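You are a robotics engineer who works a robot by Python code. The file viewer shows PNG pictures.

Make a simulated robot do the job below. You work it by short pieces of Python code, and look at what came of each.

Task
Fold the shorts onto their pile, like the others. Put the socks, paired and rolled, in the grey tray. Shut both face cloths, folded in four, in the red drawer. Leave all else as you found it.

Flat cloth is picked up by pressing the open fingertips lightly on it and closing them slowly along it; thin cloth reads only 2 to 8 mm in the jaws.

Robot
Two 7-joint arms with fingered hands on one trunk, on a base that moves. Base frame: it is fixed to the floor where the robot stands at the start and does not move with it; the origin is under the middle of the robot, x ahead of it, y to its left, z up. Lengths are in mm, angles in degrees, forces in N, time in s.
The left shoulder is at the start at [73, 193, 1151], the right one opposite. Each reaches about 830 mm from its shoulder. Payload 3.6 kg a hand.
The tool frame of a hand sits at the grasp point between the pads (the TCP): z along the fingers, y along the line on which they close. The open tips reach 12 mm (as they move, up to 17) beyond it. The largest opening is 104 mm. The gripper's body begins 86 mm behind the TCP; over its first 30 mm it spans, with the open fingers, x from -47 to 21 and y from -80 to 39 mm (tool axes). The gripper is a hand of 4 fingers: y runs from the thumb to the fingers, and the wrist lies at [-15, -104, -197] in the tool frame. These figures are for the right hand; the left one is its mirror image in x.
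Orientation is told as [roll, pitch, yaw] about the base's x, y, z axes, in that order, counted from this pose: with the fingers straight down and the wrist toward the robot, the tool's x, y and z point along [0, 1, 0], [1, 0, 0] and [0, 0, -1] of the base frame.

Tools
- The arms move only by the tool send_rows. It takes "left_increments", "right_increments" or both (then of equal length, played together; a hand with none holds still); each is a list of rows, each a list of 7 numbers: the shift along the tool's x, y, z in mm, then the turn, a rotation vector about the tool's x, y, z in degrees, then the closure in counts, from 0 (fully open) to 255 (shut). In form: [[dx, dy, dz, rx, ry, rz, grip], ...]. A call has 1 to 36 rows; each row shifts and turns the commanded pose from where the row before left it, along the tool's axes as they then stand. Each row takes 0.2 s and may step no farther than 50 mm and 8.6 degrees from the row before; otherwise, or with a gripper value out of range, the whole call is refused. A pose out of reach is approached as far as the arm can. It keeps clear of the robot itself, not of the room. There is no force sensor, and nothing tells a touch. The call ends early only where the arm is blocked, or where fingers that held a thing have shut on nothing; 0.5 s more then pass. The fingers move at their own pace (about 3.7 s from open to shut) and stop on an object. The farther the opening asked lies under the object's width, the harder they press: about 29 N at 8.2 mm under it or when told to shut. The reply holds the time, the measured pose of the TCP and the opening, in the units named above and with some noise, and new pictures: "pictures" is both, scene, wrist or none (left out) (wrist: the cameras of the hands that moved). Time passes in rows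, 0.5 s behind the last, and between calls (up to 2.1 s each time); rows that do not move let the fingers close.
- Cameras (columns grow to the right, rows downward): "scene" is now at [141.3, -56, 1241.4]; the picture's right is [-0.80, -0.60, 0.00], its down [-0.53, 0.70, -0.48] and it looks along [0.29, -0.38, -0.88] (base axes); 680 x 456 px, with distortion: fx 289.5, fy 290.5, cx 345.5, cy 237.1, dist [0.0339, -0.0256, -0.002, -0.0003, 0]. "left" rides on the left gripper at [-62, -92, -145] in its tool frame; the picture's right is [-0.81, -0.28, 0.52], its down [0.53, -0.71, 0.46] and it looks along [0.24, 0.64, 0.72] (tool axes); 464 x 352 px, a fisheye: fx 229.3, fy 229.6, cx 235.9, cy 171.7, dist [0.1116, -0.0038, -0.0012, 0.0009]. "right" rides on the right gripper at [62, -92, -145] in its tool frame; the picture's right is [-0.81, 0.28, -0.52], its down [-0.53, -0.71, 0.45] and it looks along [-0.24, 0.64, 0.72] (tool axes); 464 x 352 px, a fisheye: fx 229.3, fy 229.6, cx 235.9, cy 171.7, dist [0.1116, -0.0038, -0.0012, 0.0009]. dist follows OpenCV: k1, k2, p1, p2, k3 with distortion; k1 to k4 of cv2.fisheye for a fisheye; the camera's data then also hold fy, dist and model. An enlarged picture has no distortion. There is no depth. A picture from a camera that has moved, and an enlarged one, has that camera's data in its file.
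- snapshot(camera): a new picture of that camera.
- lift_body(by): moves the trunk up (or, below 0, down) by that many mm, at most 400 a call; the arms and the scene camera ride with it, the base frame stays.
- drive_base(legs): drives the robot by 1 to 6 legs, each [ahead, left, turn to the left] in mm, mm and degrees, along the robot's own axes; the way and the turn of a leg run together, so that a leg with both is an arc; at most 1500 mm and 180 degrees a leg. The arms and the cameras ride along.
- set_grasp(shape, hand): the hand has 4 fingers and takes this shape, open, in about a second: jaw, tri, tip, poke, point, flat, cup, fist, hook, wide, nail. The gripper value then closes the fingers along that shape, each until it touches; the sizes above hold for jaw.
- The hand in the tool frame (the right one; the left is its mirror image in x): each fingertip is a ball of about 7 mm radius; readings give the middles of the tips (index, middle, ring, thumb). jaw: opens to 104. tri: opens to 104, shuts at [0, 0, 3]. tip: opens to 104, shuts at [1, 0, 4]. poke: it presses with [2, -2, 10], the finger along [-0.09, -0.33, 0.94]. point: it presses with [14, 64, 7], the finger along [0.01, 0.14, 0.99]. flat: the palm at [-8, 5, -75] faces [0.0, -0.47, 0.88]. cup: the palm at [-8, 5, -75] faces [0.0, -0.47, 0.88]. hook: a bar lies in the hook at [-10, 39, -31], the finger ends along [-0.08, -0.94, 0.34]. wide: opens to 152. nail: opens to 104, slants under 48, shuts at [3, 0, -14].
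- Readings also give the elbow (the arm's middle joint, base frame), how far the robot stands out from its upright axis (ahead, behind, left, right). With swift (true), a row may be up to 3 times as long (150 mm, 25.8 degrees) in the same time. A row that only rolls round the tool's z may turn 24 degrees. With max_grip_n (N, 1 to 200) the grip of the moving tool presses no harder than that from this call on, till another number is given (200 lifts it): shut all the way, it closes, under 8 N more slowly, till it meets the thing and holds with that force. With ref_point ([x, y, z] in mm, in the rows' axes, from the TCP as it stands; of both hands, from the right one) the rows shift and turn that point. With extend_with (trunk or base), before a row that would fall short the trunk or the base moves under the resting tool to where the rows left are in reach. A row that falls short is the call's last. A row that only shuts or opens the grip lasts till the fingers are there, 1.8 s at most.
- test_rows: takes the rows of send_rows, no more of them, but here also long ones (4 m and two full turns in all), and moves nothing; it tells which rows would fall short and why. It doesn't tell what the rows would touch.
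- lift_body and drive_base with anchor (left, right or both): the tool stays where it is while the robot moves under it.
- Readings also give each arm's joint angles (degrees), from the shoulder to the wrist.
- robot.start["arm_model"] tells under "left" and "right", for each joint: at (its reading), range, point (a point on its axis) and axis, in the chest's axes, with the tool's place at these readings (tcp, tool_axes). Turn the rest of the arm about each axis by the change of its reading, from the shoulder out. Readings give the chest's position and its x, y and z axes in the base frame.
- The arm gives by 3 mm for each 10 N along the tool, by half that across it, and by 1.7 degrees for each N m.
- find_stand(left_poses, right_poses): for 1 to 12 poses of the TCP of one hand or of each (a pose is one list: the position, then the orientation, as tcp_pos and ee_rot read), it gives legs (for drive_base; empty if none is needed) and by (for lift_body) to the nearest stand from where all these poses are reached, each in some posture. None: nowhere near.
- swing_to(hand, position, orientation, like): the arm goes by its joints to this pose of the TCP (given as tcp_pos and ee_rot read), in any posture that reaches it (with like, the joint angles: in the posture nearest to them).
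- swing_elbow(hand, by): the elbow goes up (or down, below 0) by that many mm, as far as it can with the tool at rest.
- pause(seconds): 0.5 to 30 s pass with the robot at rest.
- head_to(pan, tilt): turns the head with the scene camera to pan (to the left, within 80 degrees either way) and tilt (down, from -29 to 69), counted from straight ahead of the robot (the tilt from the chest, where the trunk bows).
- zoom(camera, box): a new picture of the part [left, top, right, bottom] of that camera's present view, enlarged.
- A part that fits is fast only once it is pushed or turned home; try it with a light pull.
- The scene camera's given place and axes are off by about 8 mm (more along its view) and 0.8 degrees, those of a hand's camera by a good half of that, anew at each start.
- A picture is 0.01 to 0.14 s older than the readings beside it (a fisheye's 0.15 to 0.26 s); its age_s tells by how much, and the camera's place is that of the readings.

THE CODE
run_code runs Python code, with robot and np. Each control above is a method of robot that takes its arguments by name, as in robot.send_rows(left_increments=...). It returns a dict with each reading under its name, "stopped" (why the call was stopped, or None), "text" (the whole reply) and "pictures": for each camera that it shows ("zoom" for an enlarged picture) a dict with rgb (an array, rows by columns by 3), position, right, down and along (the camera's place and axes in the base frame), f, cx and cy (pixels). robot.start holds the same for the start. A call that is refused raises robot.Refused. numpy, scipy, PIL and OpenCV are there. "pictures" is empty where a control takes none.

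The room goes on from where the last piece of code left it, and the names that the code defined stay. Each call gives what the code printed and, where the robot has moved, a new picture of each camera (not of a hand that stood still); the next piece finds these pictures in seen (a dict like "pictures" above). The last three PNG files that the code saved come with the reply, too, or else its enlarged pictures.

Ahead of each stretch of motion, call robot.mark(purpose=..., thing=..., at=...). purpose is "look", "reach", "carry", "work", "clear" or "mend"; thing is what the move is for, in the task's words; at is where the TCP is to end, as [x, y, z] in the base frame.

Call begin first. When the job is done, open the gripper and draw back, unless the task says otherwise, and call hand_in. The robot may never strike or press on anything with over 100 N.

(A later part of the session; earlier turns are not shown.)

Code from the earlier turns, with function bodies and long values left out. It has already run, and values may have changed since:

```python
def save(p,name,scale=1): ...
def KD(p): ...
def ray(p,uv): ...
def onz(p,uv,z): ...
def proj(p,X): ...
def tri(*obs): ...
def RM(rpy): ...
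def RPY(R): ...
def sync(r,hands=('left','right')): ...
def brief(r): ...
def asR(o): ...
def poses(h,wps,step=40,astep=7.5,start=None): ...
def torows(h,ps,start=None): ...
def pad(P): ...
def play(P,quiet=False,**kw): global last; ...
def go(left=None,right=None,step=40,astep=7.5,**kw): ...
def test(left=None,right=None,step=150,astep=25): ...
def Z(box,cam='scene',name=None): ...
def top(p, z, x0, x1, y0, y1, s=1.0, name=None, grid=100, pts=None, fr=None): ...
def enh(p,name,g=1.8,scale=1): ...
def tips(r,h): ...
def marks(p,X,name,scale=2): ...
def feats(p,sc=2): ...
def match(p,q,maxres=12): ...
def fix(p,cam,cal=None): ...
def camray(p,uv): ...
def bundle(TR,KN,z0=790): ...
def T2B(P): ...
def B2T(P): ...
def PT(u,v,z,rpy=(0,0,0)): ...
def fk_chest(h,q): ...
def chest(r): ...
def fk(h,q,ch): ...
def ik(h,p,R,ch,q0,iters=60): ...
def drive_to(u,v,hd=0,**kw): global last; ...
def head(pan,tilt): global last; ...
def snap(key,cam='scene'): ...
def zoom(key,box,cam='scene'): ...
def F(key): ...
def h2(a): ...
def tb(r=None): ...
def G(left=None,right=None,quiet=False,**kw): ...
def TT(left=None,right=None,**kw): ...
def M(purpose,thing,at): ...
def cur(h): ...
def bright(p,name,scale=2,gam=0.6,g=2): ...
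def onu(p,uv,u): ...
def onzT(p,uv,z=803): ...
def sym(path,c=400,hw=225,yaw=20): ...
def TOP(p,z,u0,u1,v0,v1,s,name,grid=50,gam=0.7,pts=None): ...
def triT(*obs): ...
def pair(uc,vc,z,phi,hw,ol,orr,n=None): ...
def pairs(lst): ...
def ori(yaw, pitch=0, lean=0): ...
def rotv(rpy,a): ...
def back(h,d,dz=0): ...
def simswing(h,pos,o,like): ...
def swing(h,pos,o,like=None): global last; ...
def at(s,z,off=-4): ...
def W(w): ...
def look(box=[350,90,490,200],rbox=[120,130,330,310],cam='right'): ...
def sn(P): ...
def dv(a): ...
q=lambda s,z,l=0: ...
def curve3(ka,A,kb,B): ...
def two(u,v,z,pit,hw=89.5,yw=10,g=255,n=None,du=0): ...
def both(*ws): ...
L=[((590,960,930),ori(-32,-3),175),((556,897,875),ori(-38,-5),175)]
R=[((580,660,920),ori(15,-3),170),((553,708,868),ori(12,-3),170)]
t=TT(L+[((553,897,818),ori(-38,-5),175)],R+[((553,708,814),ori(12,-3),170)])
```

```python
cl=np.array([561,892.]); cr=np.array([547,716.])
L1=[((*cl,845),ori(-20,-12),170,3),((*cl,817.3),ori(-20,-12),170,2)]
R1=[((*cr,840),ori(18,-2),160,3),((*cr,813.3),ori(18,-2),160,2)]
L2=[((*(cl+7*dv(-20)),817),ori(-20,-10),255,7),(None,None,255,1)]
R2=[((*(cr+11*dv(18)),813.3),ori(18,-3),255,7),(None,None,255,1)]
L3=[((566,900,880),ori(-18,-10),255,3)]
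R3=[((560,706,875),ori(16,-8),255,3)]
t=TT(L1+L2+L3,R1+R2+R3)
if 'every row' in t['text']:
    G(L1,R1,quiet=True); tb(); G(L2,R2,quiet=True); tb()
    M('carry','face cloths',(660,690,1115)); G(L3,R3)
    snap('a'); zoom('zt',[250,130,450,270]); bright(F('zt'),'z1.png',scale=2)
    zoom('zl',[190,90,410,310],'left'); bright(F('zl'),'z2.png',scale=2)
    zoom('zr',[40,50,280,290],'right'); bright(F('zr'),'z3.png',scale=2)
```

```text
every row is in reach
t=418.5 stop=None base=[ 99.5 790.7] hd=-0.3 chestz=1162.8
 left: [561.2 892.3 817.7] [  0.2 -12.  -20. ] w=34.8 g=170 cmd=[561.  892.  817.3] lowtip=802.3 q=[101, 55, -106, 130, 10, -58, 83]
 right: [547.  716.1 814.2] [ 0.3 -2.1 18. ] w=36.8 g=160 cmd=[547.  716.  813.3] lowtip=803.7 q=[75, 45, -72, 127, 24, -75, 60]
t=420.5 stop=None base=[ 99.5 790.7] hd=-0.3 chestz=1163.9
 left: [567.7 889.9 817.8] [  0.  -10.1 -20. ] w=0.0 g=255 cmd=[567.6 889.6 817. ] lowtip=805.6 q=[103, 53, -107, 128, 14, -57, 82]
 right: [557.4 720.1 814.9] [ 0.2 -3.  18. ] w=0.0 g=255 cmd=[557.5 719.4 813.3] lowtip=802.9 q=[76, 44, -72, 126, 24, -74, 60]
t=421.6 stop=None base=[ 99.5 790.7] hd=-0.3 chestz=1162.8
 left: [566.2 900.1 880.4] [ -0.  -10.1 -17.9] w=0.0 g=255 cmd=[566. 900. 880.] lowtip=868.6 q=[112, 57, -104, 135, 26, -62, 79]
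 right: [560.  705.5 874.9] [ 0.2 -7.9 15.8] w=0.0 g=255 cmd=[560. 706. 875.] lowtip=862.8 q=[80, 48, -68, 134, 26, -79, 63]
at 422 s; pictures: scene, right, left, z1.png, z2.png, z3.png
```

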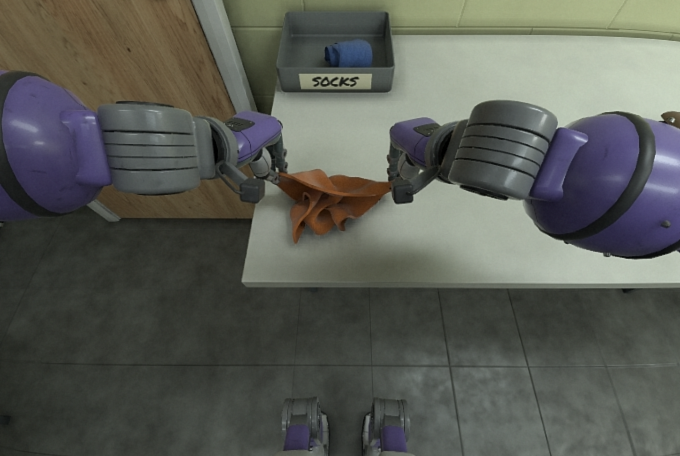

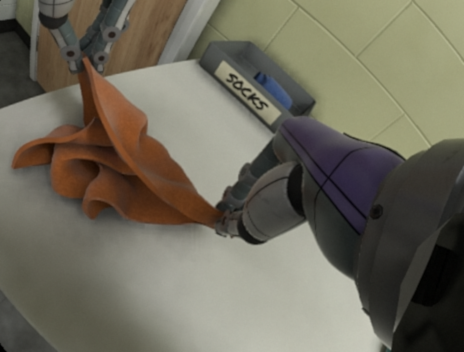

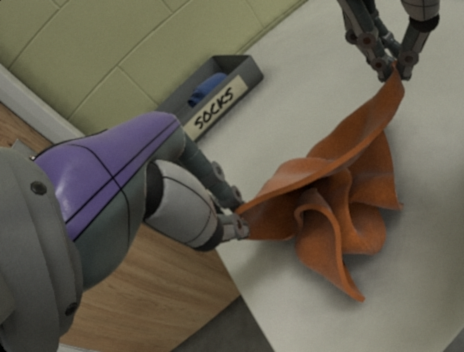

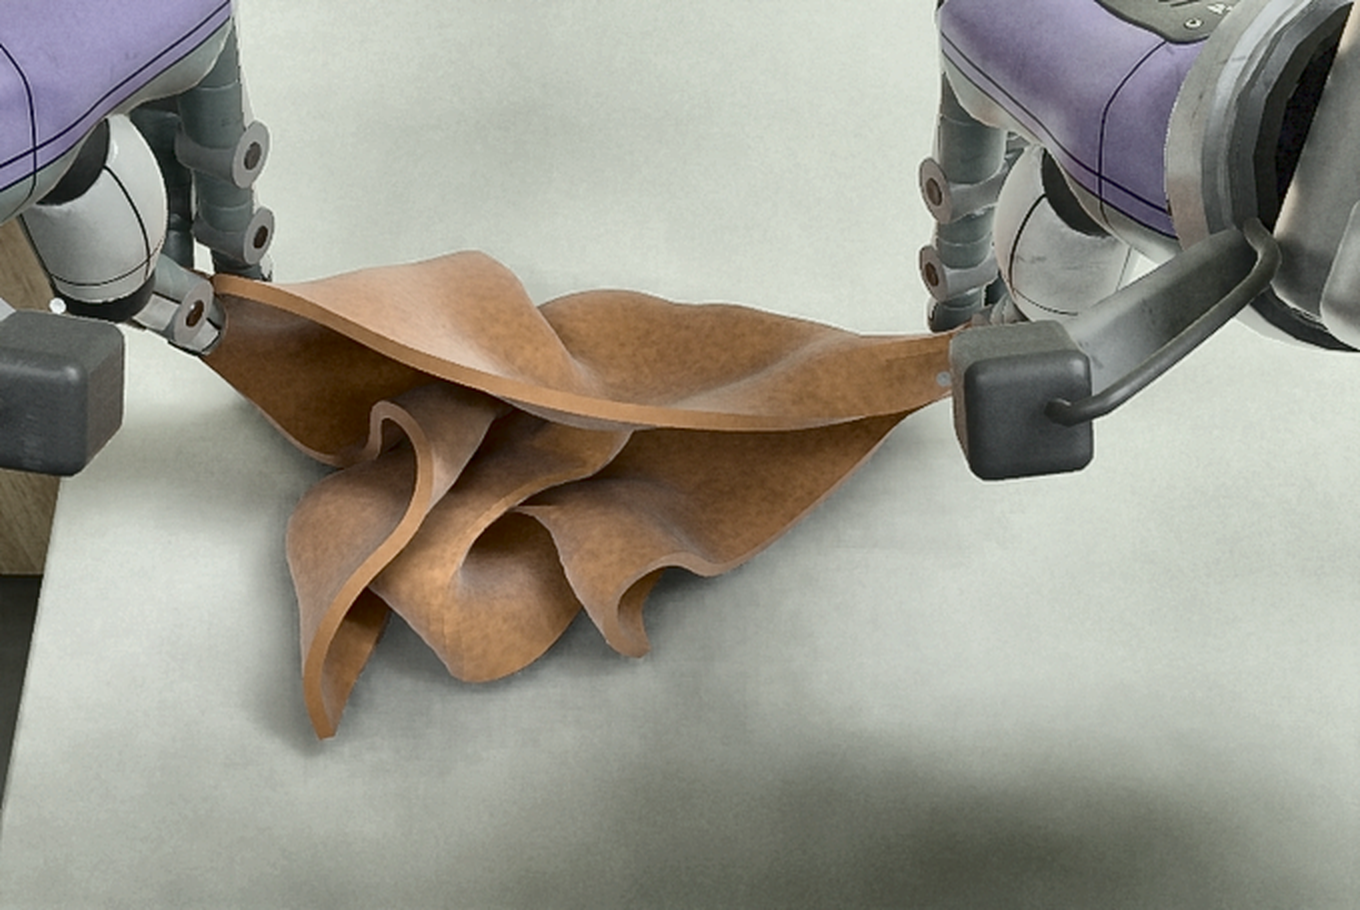

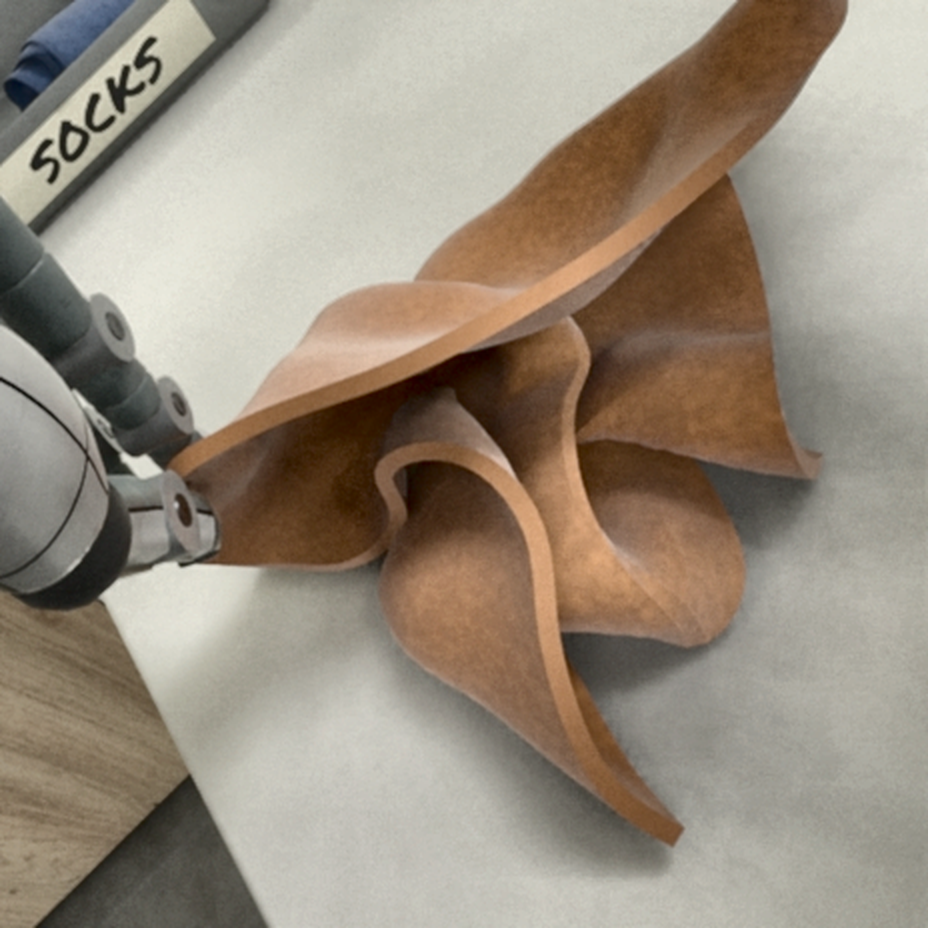

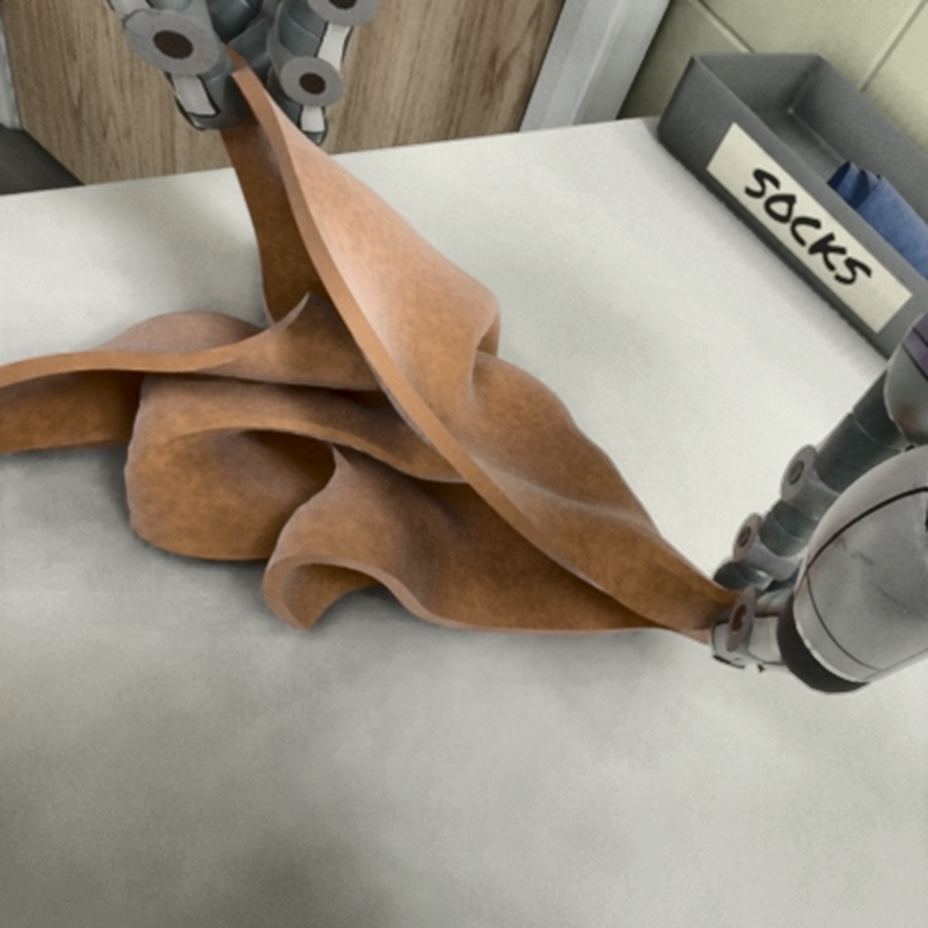

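```python
L,R=both(two(610,795,990,-18,hw=103,yw=14,n=5),two(660,785,1110,-28,hw=105,yw=12,n=5),two(660,785,1110,-28,hw=105,yw=12,n=4))
t=TT(L,R)
if 'every row' in t['text']:
    G(L,R)
    snap('a'); bright(F('a'),'z1.png',scale=2)
    snap('l','left'); bright(F('l'),'z2.png',scale=2); snap('r','right'); bright(F('r'),'z3.png',scale=2)
```

```text
every row is in reach
t=424.5 stop=None base=[ 99.5 790.7] hd=-0.3 chestz=1163.4
 left: [ 660.6  889.9 1110.6] [  0.2 -27.9 -12.1] w=0.0 g=255 cmd=[ 660.  890. 1110.] lowtip=1096.0 q=[134, 53, -90, 126, 44, -67, 73]
 right: [ 659.8  680.1 1109.4] [ -0.1 -27.8  12.1] w=0.0 g=255 cmd=[ 660.  680. 1110.] lowtip=1094.0 q=[102, 47, -53, 126, 39, -81, 55]
at 426 s; pictures: scene, right, left, z1.png, z2.png, z3.png
```

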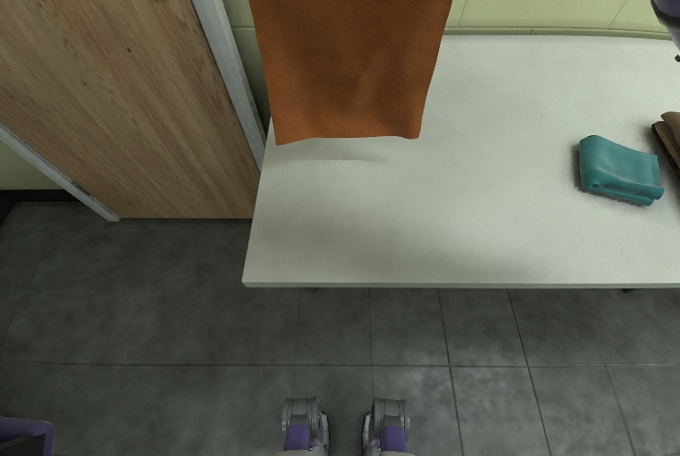

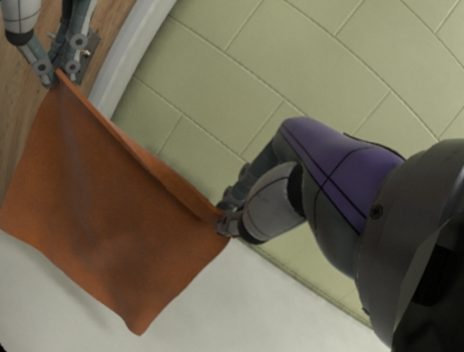

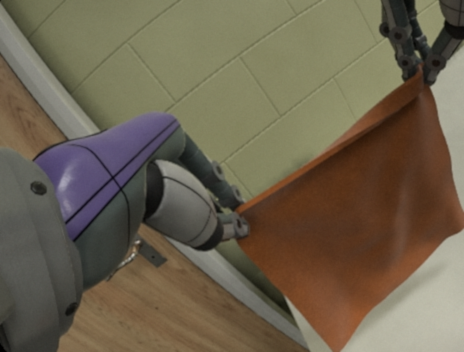

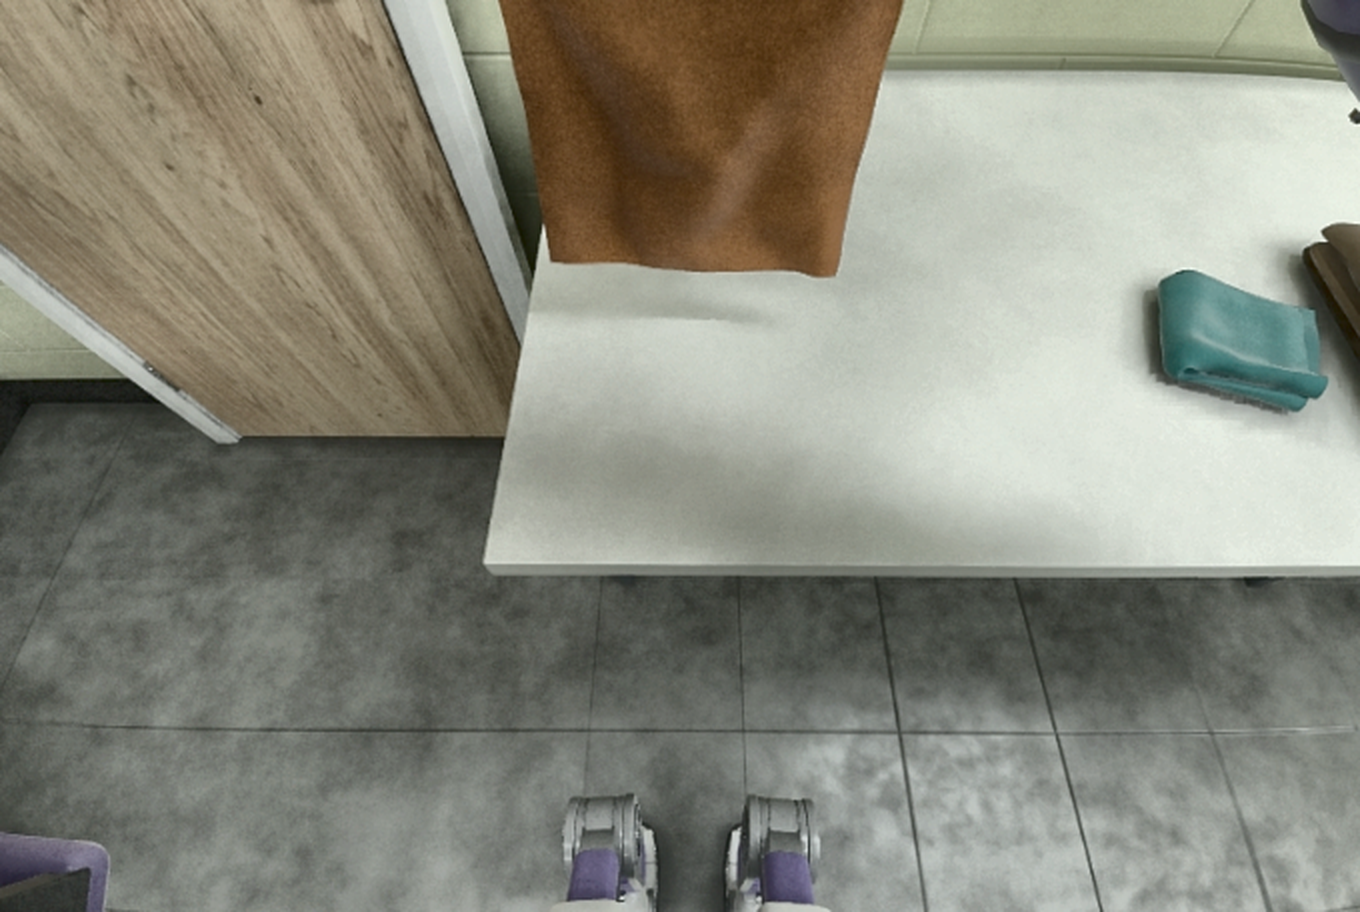

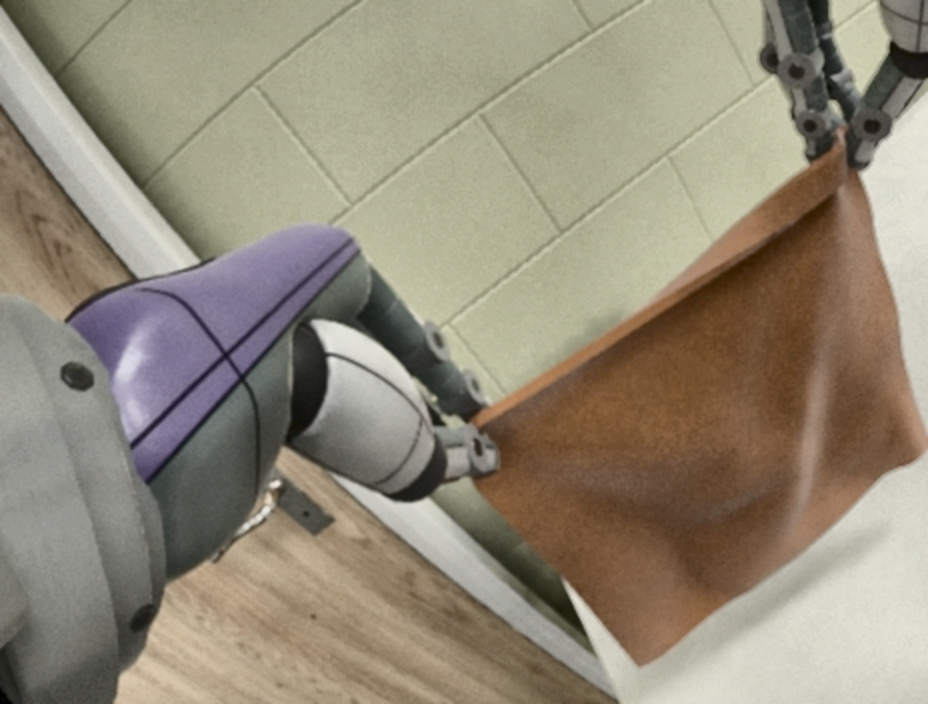

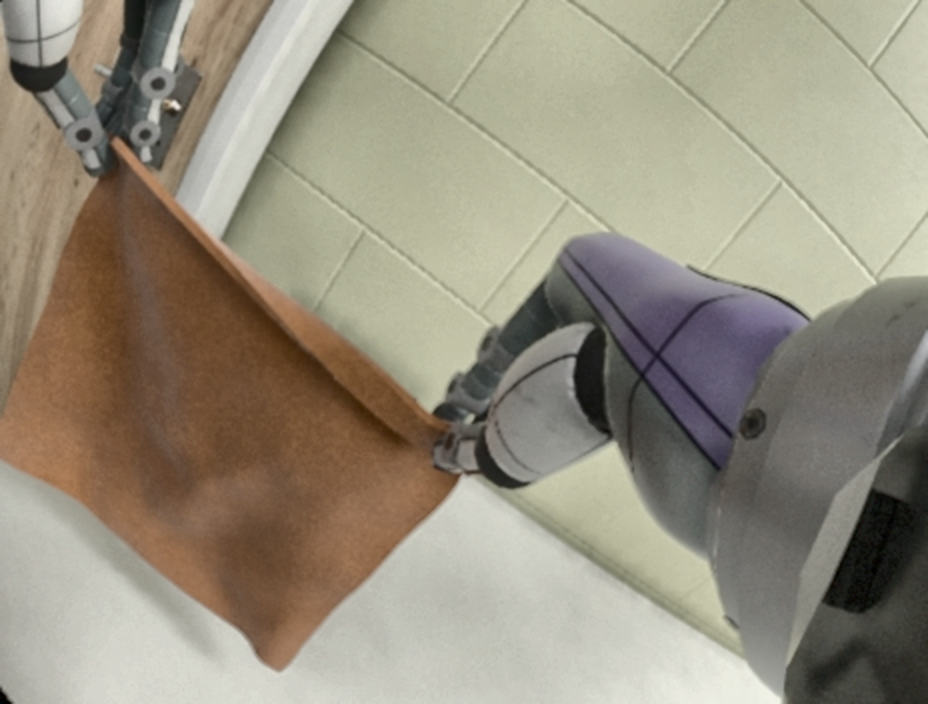

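```python
snap('a'); snap('l','left'); snap('r','right')
zoom('zl',[340,30,464,130],'left'); bright(F('zl'),'z1.png',scale=2)
zoom('zt',[240,60,460,170]); bright(F('zt'),'z2.png',scale=2)
zoom('zr',[0,180,240,352],'right'); bright(F('zr'),'z3.png',scale=2)
```

```text
at 429 s; pictures: z1.png, z2.png, z3.png
```

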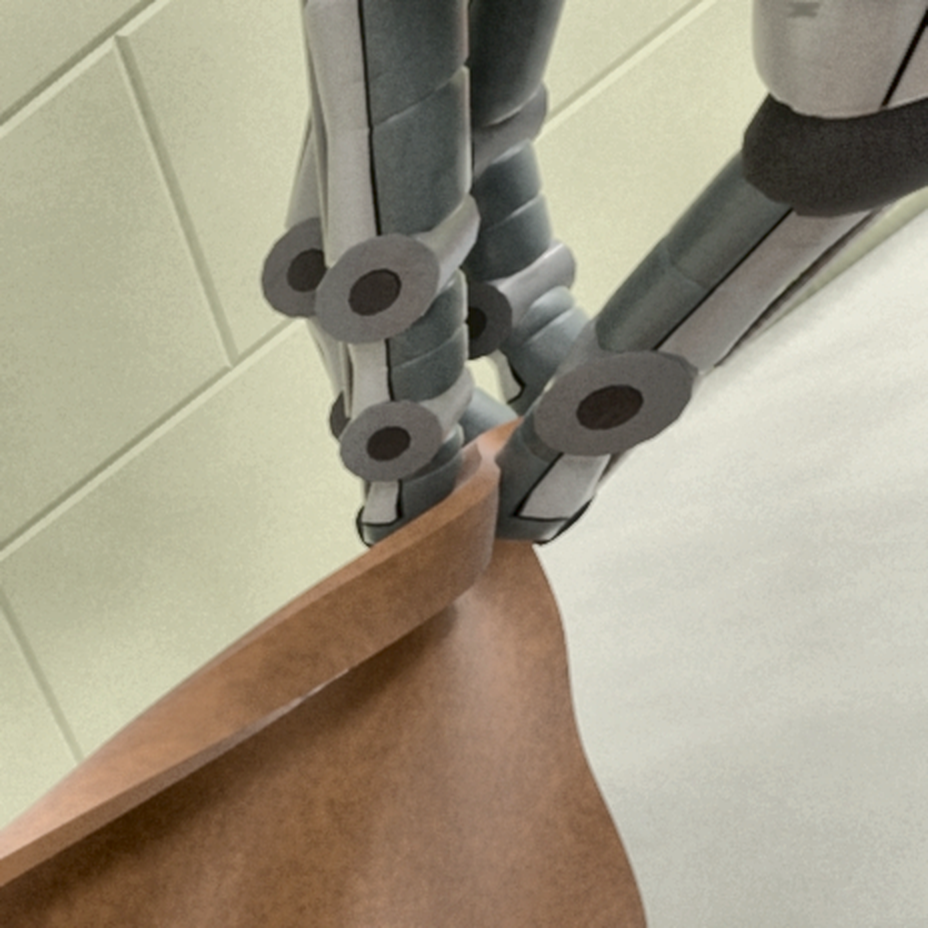

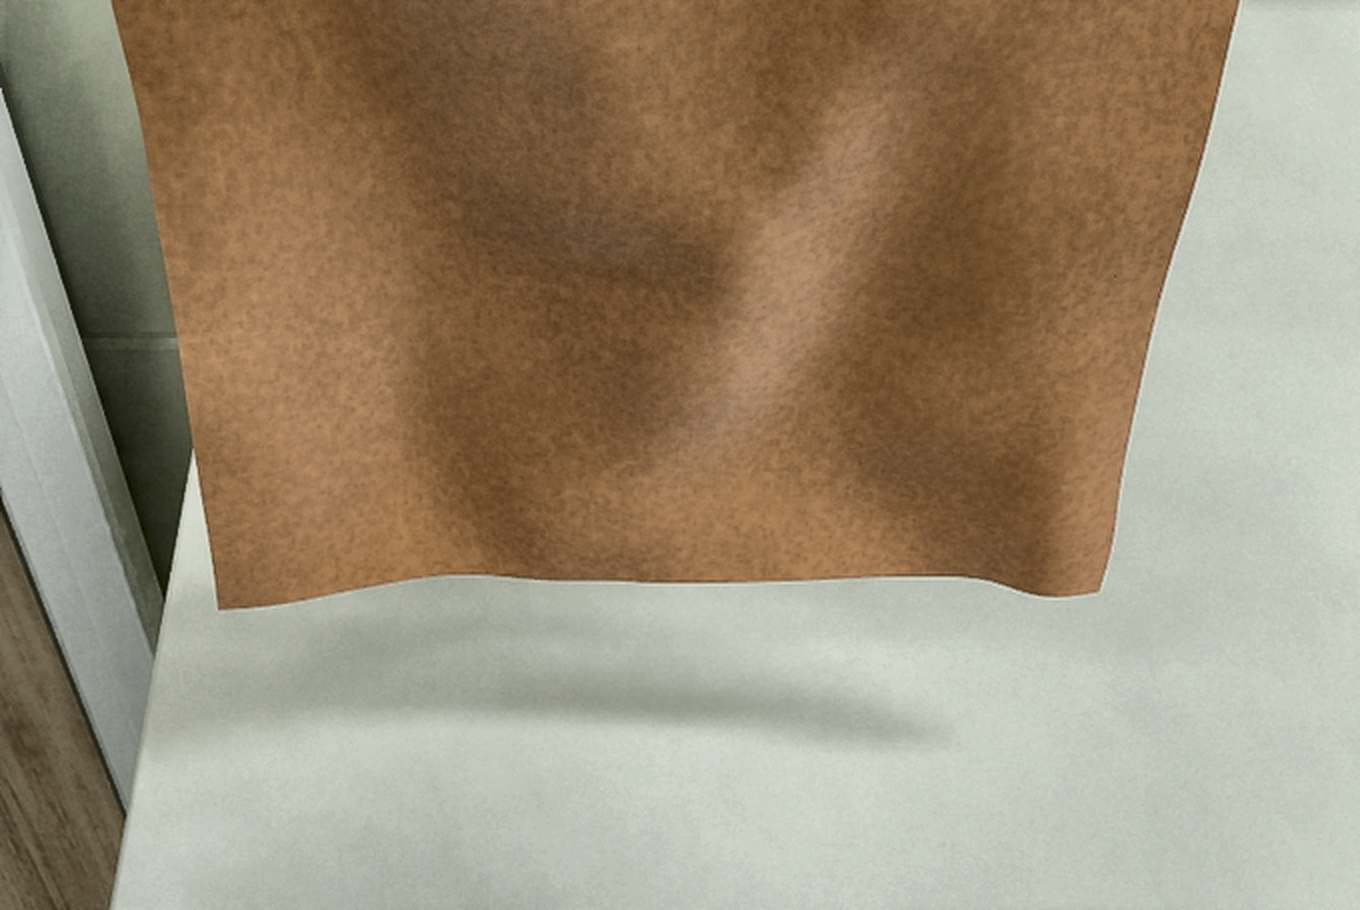

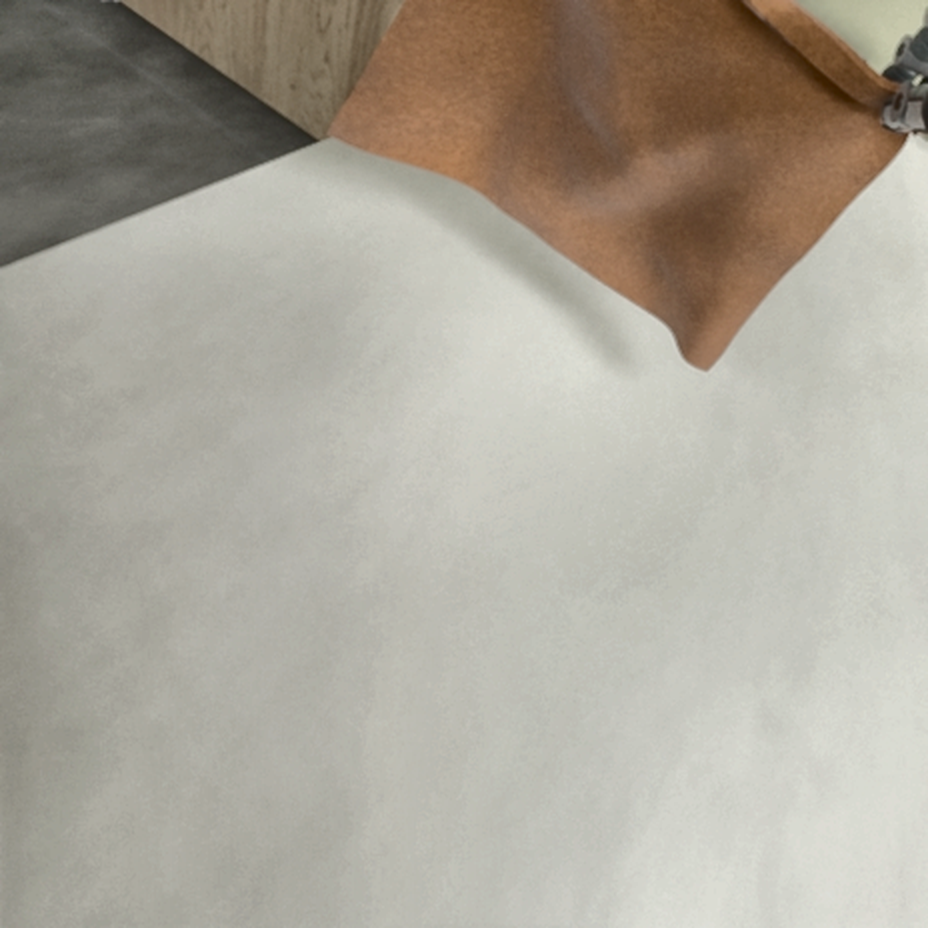

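```python
BL=triT(('zt',h2((218,608))),('zr',h2((327,138)))); BR=triT(('zt',h2((1102,592))),('zr',h2((707,370)))); print(np.linalg.norm(BL-BR))
zc=1110-(min(BL[2],BR[2])-801); print('contact z',zc)
v0=760
L,R=both(two(760,v0+10,1105,-22,hw=106,n=4),two(825,v0,zc+45,-16,hw=106,n=4),two(825,v0,zc+40,-16,hw=106,n=2),two(790,v0,zc+5,-16,hw=106,n=2),two(700,v0,zc-42,-18,hw=106,n=3),two(600,v0,905,-15,hw=106,yw=12,n=5),two(527,v0,838,-10,hw=106,yw=13,n=5))
t=TT(L,R)
if 'every row' in t['text']:
    M('work','face cloths',R[-1][0]); G(L,R)
    snap('a'); zoom('zt',[255,100,465,260]); bright(F('zt'),'z1.png',scale=2)
    zoom('zr',[20,30,280,280],'right'); bright(F('zr'),'z2.png',scale=2)
```

```text
[642.4 913.6 875.8] [0.1, 0.1]
[656.7 662.8 870.2] [3.4, 3.4]
251.28623400446847
contact z 1040.785841334047
every row is in reach
t=434.0 stop=None base=[ 99.5 790.7] hd=-0.3 chestz=1162.5
 left: [527.7 865.7 838.6] [ -0.2 -10.  -13. ] w=0.0 g=255 cmd=[527. 866. 838.] lowtip=827.0 q=[104, 48, -108, 137, 13, -76, 93]
 right: [527.5 654.4 837.7] [ 0.3 -9.9 13.2] w=0.0 g=255 cmd=[527. 654. 838.] lowtip=824.7 q=[67, 60, -67, 139, 14, -70, 67]
at 434 s; pictures: scene, right, left, z1.png, z2.png
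```

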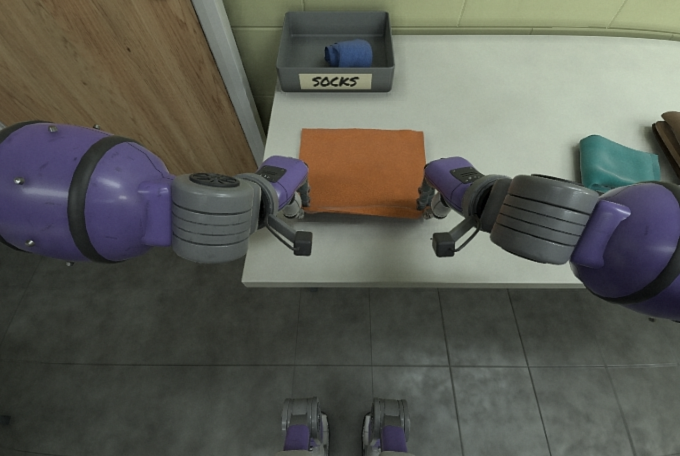

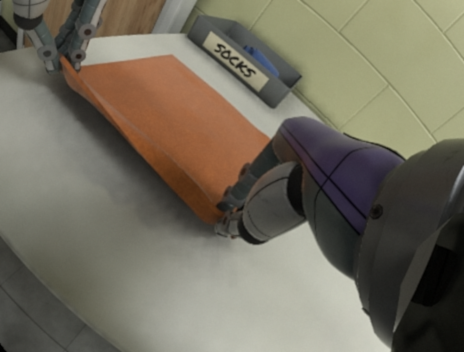

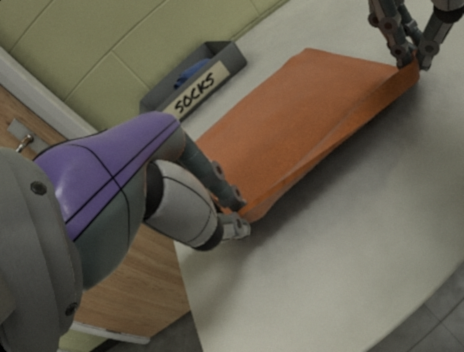

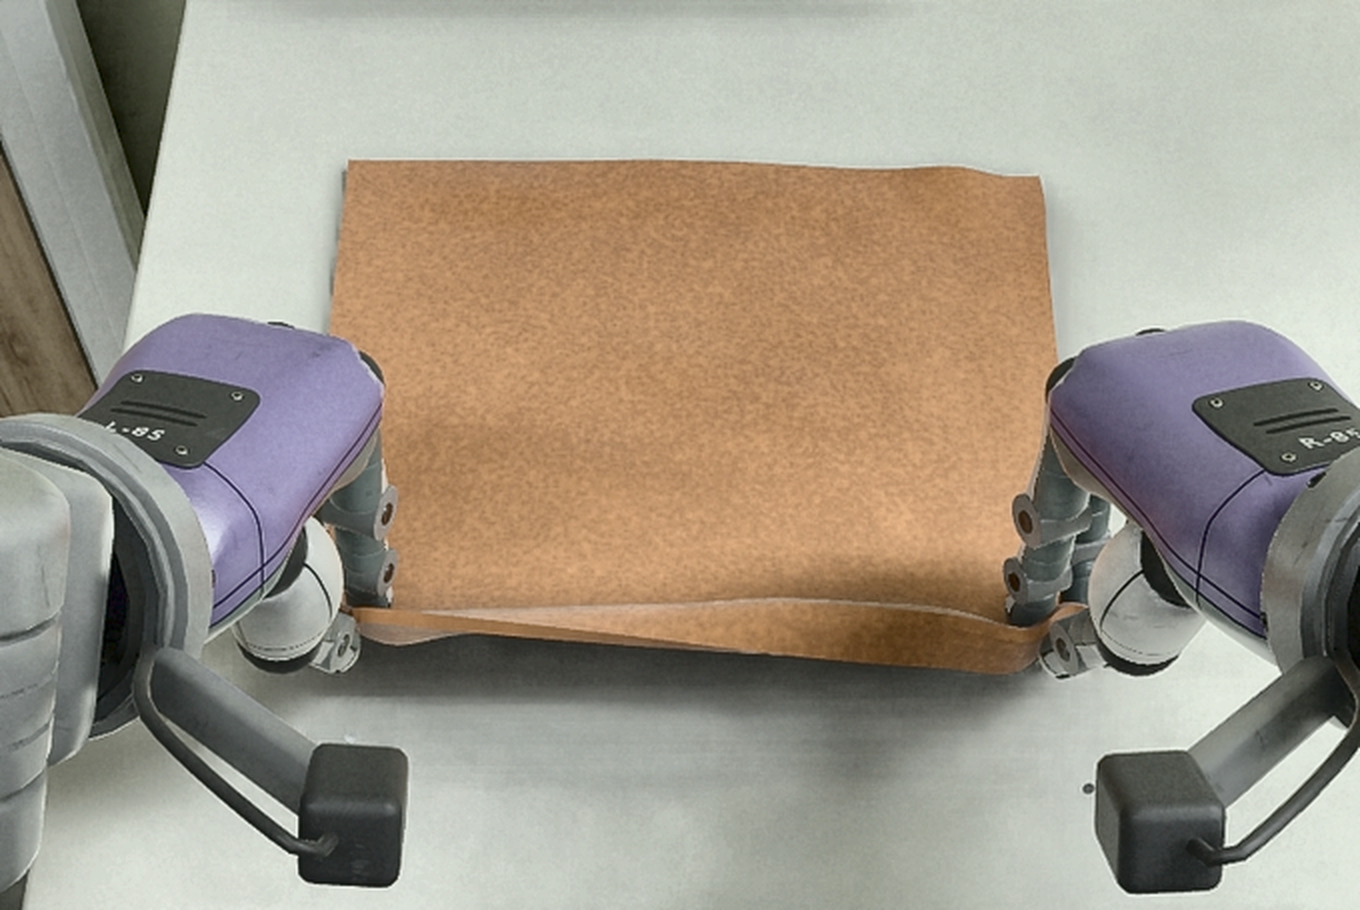

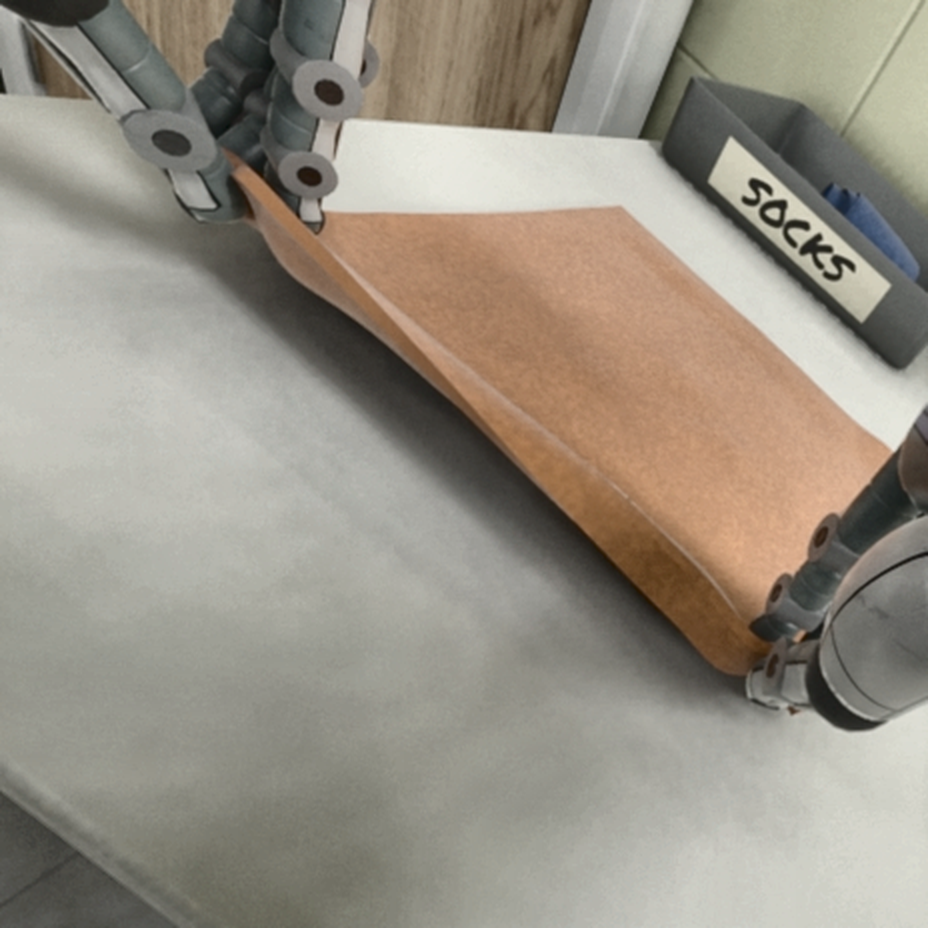

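```python
p=F('zt')
FL=onzT(p,h2((349,160)),805); FR=onzT(p,h2((1041,177)),805); print(FL,FR,np.linalg.norm(FL-FR), onzT(p,h2((329,335)),805), onzT(p,h2((1057,360)),805))
L=[((560,868,895),ori(-12,-2),255,3),((630,869,915),ori(-12,10),255,3),((690,870,888),ori(-11,22),255,3),((FL[0]-32,FL[1]-14,845),ori(-10,31),255,3)]
R=[((555,656,890),ori(12,-3),255,3),((618,656,905),ori(11,8),255,3),((672,656,882),ori(10,21),255,3),((FR[0]-44,FL[1]-14-213,845),ori(8,30),255,3)]
print(L[-1][0],R[-1][0])
t=TT(L,R)
if 'every row' in t['text']:
    G(L,R)
    snap('a'); zoom('zt',[265,80,465,220]); bright(F('zt'),'z1.png',scale=2)
    zoom('zl',[170,130,370,330],'left'); bright(F('zl'),'z2.png',scale=2)
    zoom('zr',[100,130,300,330],'right'); bright(F('zr'),'z3.png',scale=2)
```

```text
[750. 884. 805.] [742.1 626.  805. ] 258.1188920672394 [663.8 884.5 805. ] [653.6 630.8 805. ]
(np.float64(717.9575198001532), np.float64(870.0491058642797), 845) (np.float64(698.1098731701212), np.float64(657.0491058642797), 845)
every row is in reach
t=437.0 stop=None base=[ 99.4 790.7] hd=-0.3 chestz=1163.6
 left: [717.8 869.6 846. ] [ -0.2  31.1 -10.3] w=0.0 g=255 cmd=[718. 870. 845.] lowtip=831.6 q=[112, 12, -95, 45, 87, -75, 24]
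 right: [697.8 657.1 844.4] [-0.3 30.   8.2] w=0.0 g=255 cmd=[698.1 657.  845. ] lowtip=831.6 q=[98, 22, -65, 61, 62, -88, 26]
at 437 s; pictures: scene, right, left, z1.png, z2.png, z3.png
```

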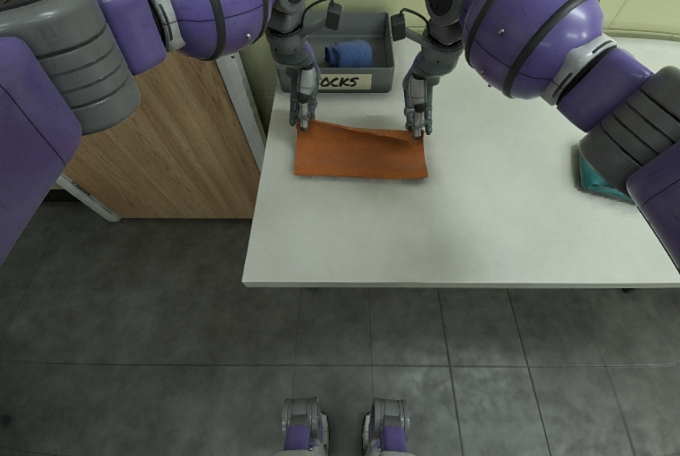

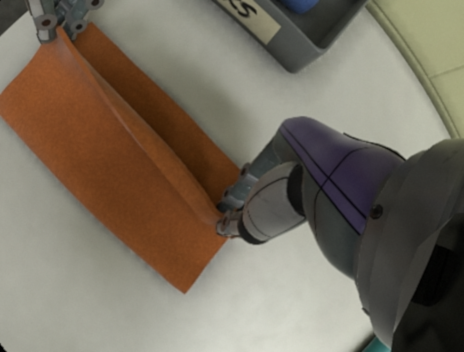

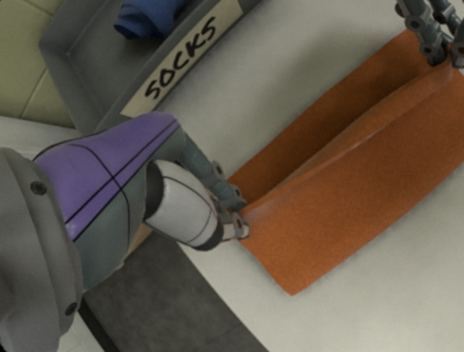

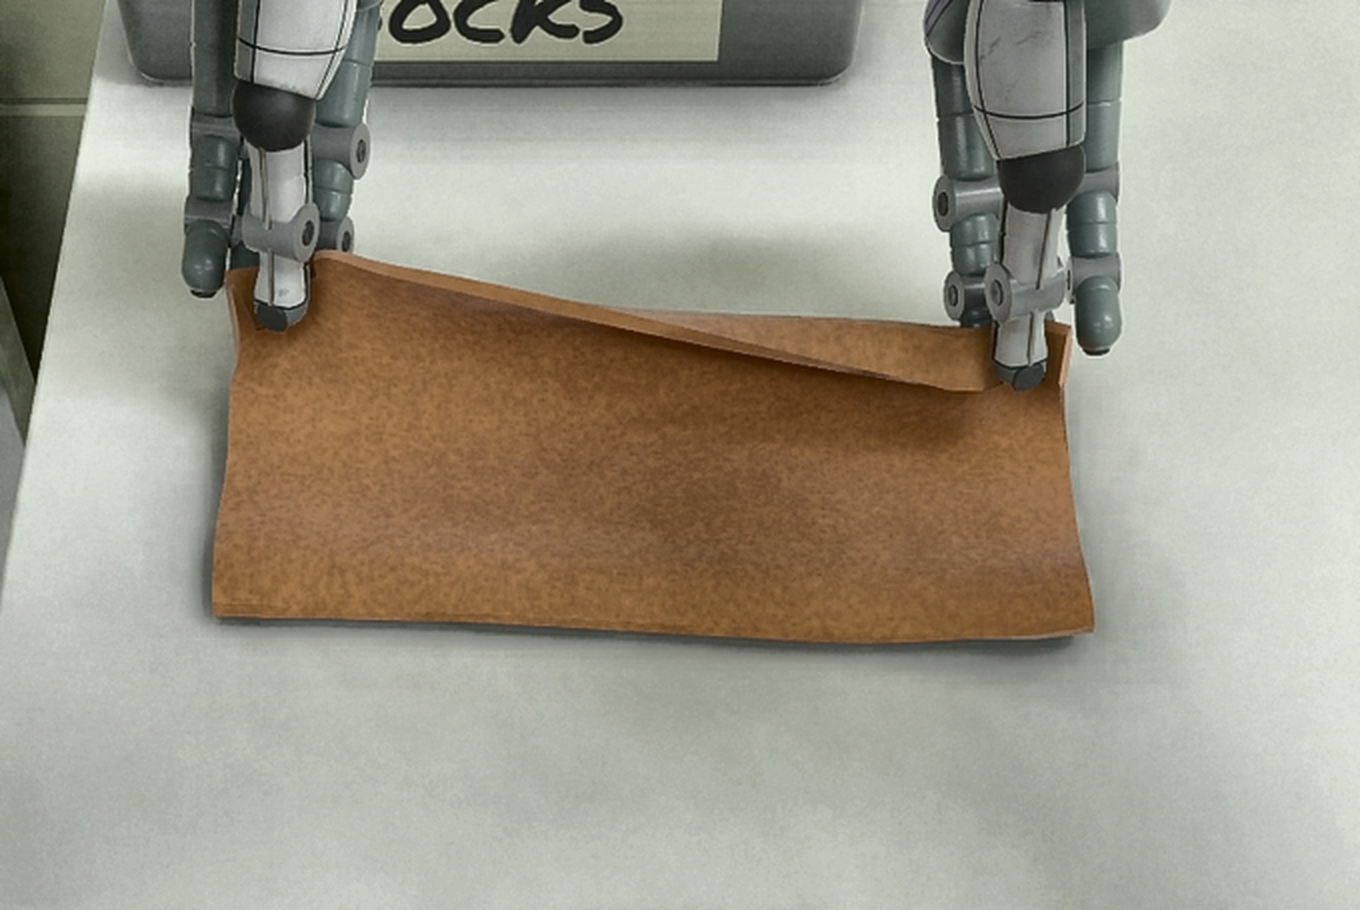

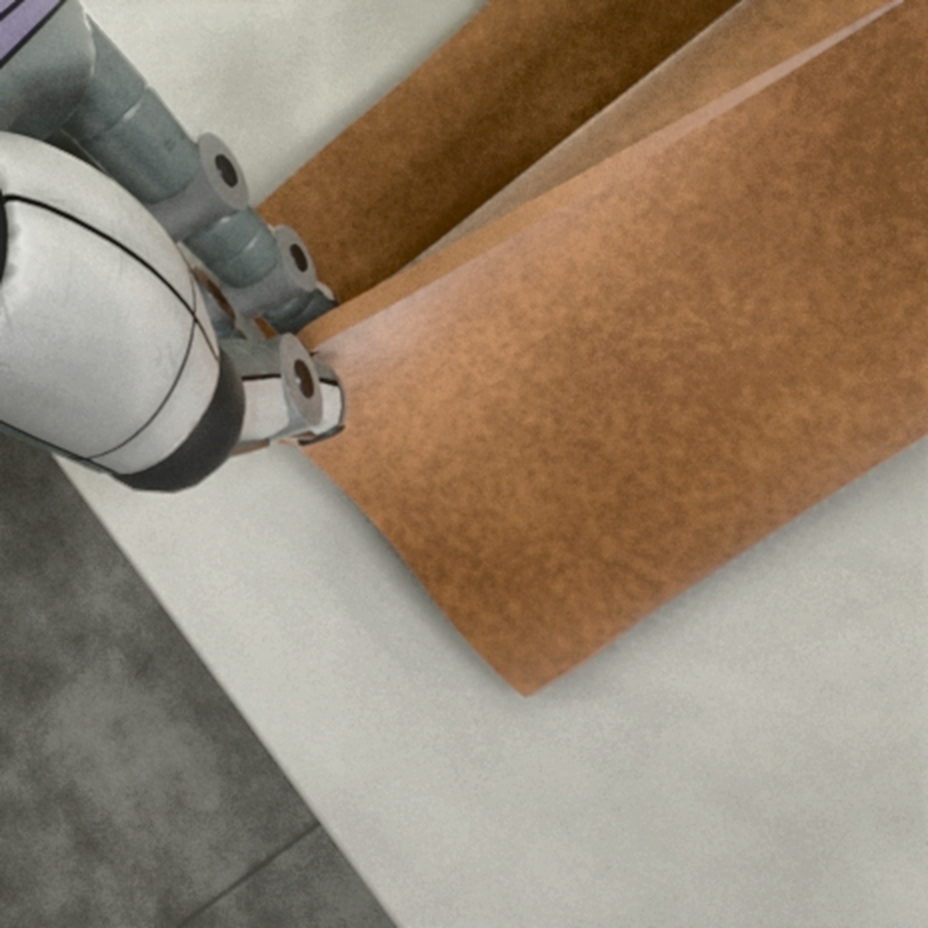

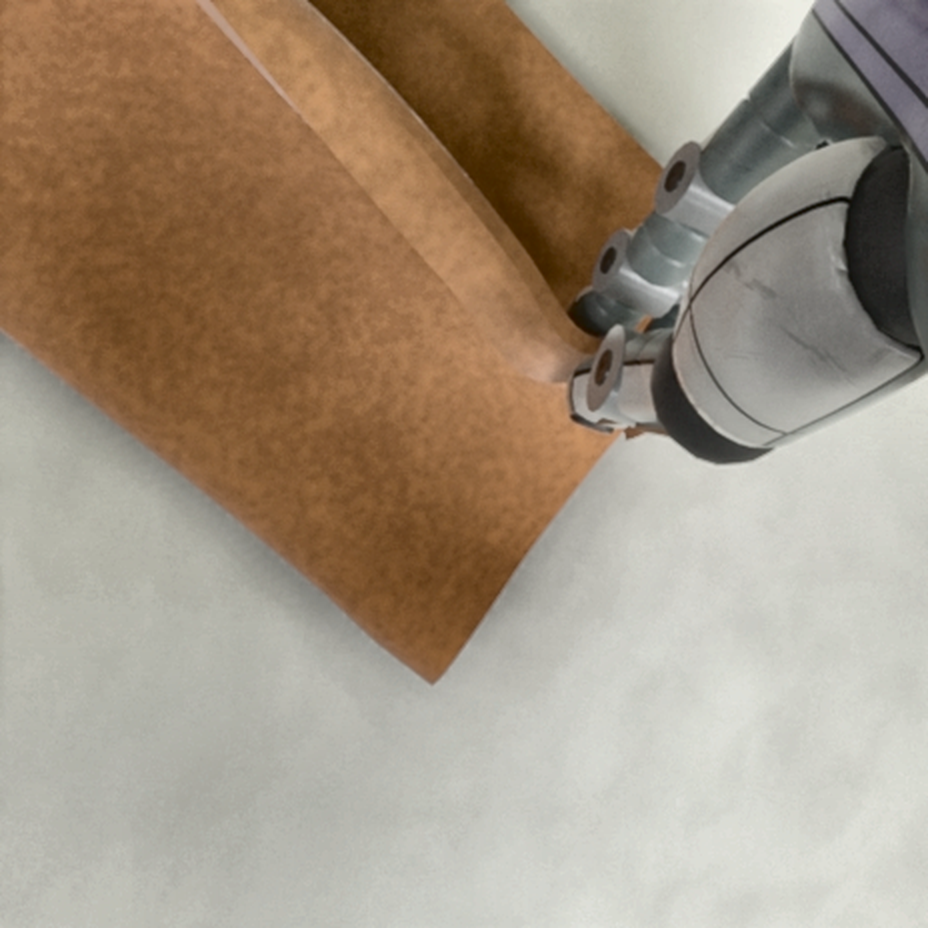

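```python
print(onzT(F('zt'),h2((213,612)),810).round(),onzT(F('zt'),h2((1094,628)),810).round())
for uv in [(260,205),(490,2)]: print('low',onzT(F('zl'),h2(uv),805).round())
for uv in [(508,2),(660,165)]: print('low',onzT(F('zr'),h2(uv),805).round())
print(onzT(F('zt'),h2((228,275)),848).round(),onzT(F('zt'),h2((1070,328)),846).round(),onzT(F('zt'),h2((1063,385)),836).round())
```

```text
[621. 890. 810.] [617. 632. 810.]
low [752. 865. 805.]
low [749. 791. 805.]
low [746. 726. 805.]
low [741. 670. 805.]
[718. 888. 848.] [699. 638. 846.] [687. 639. 836.]
at 437 s; pictures: none, as the robot has not moved
```

```python
L=[((734,867,829),ori(-10,28),255,2),((744,866,821),ori(-10,11),178,6),((744,868,868),ori(-12,5),150,2),((700,1030,950),ori(-25,0),150,5)]
R=[((707,650,830),ori(8,28),255,2),((712,650,834),ori(8,14),165,6),((708,650,885),ori(14,5),150,2),((660,600,950),ori(45,0),140,5)]
t=TT(L,R)
if 'every row' in t['text']:
    G(L[:2],R[:2],quiet=True); M('clear','face cloths',R[-1][0]); G(L[2:],R[2:])
    snap('a'); zoom('zt',[265,80,465,220]); bright(F('zt'),'z1.png',scale=2)
    snap('l','left'); bright(F('l'),'z2.png',scale=2); snap('r','right'); bright(F('r'),'z3.png',scale=2)
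```

```text
every row is in reach
t=441.0 stop=None base=[ 99.4 790.7] hd=-0.3 chestz=1164.4
 left: [ 700.  1030.3  950.5] [  0.3  -0.2 -25. ] w=42.6 g=150 cmd=[ 700. 1030.  950.] lowtip=939.6 q=[123, 58, -97, 94, 83, -50, 14]
 right: [660.9 600.3 949.7] [-0.4 -0.1 44.9] w=45.8 g=140 cmd=[660. 600. 950.] lowtip=939.0 q=[93, 53, -55, 100, 80, -68, -6]
at 441 s; pictures: scene, right, left, z1.png, z2.png, z3.png
```

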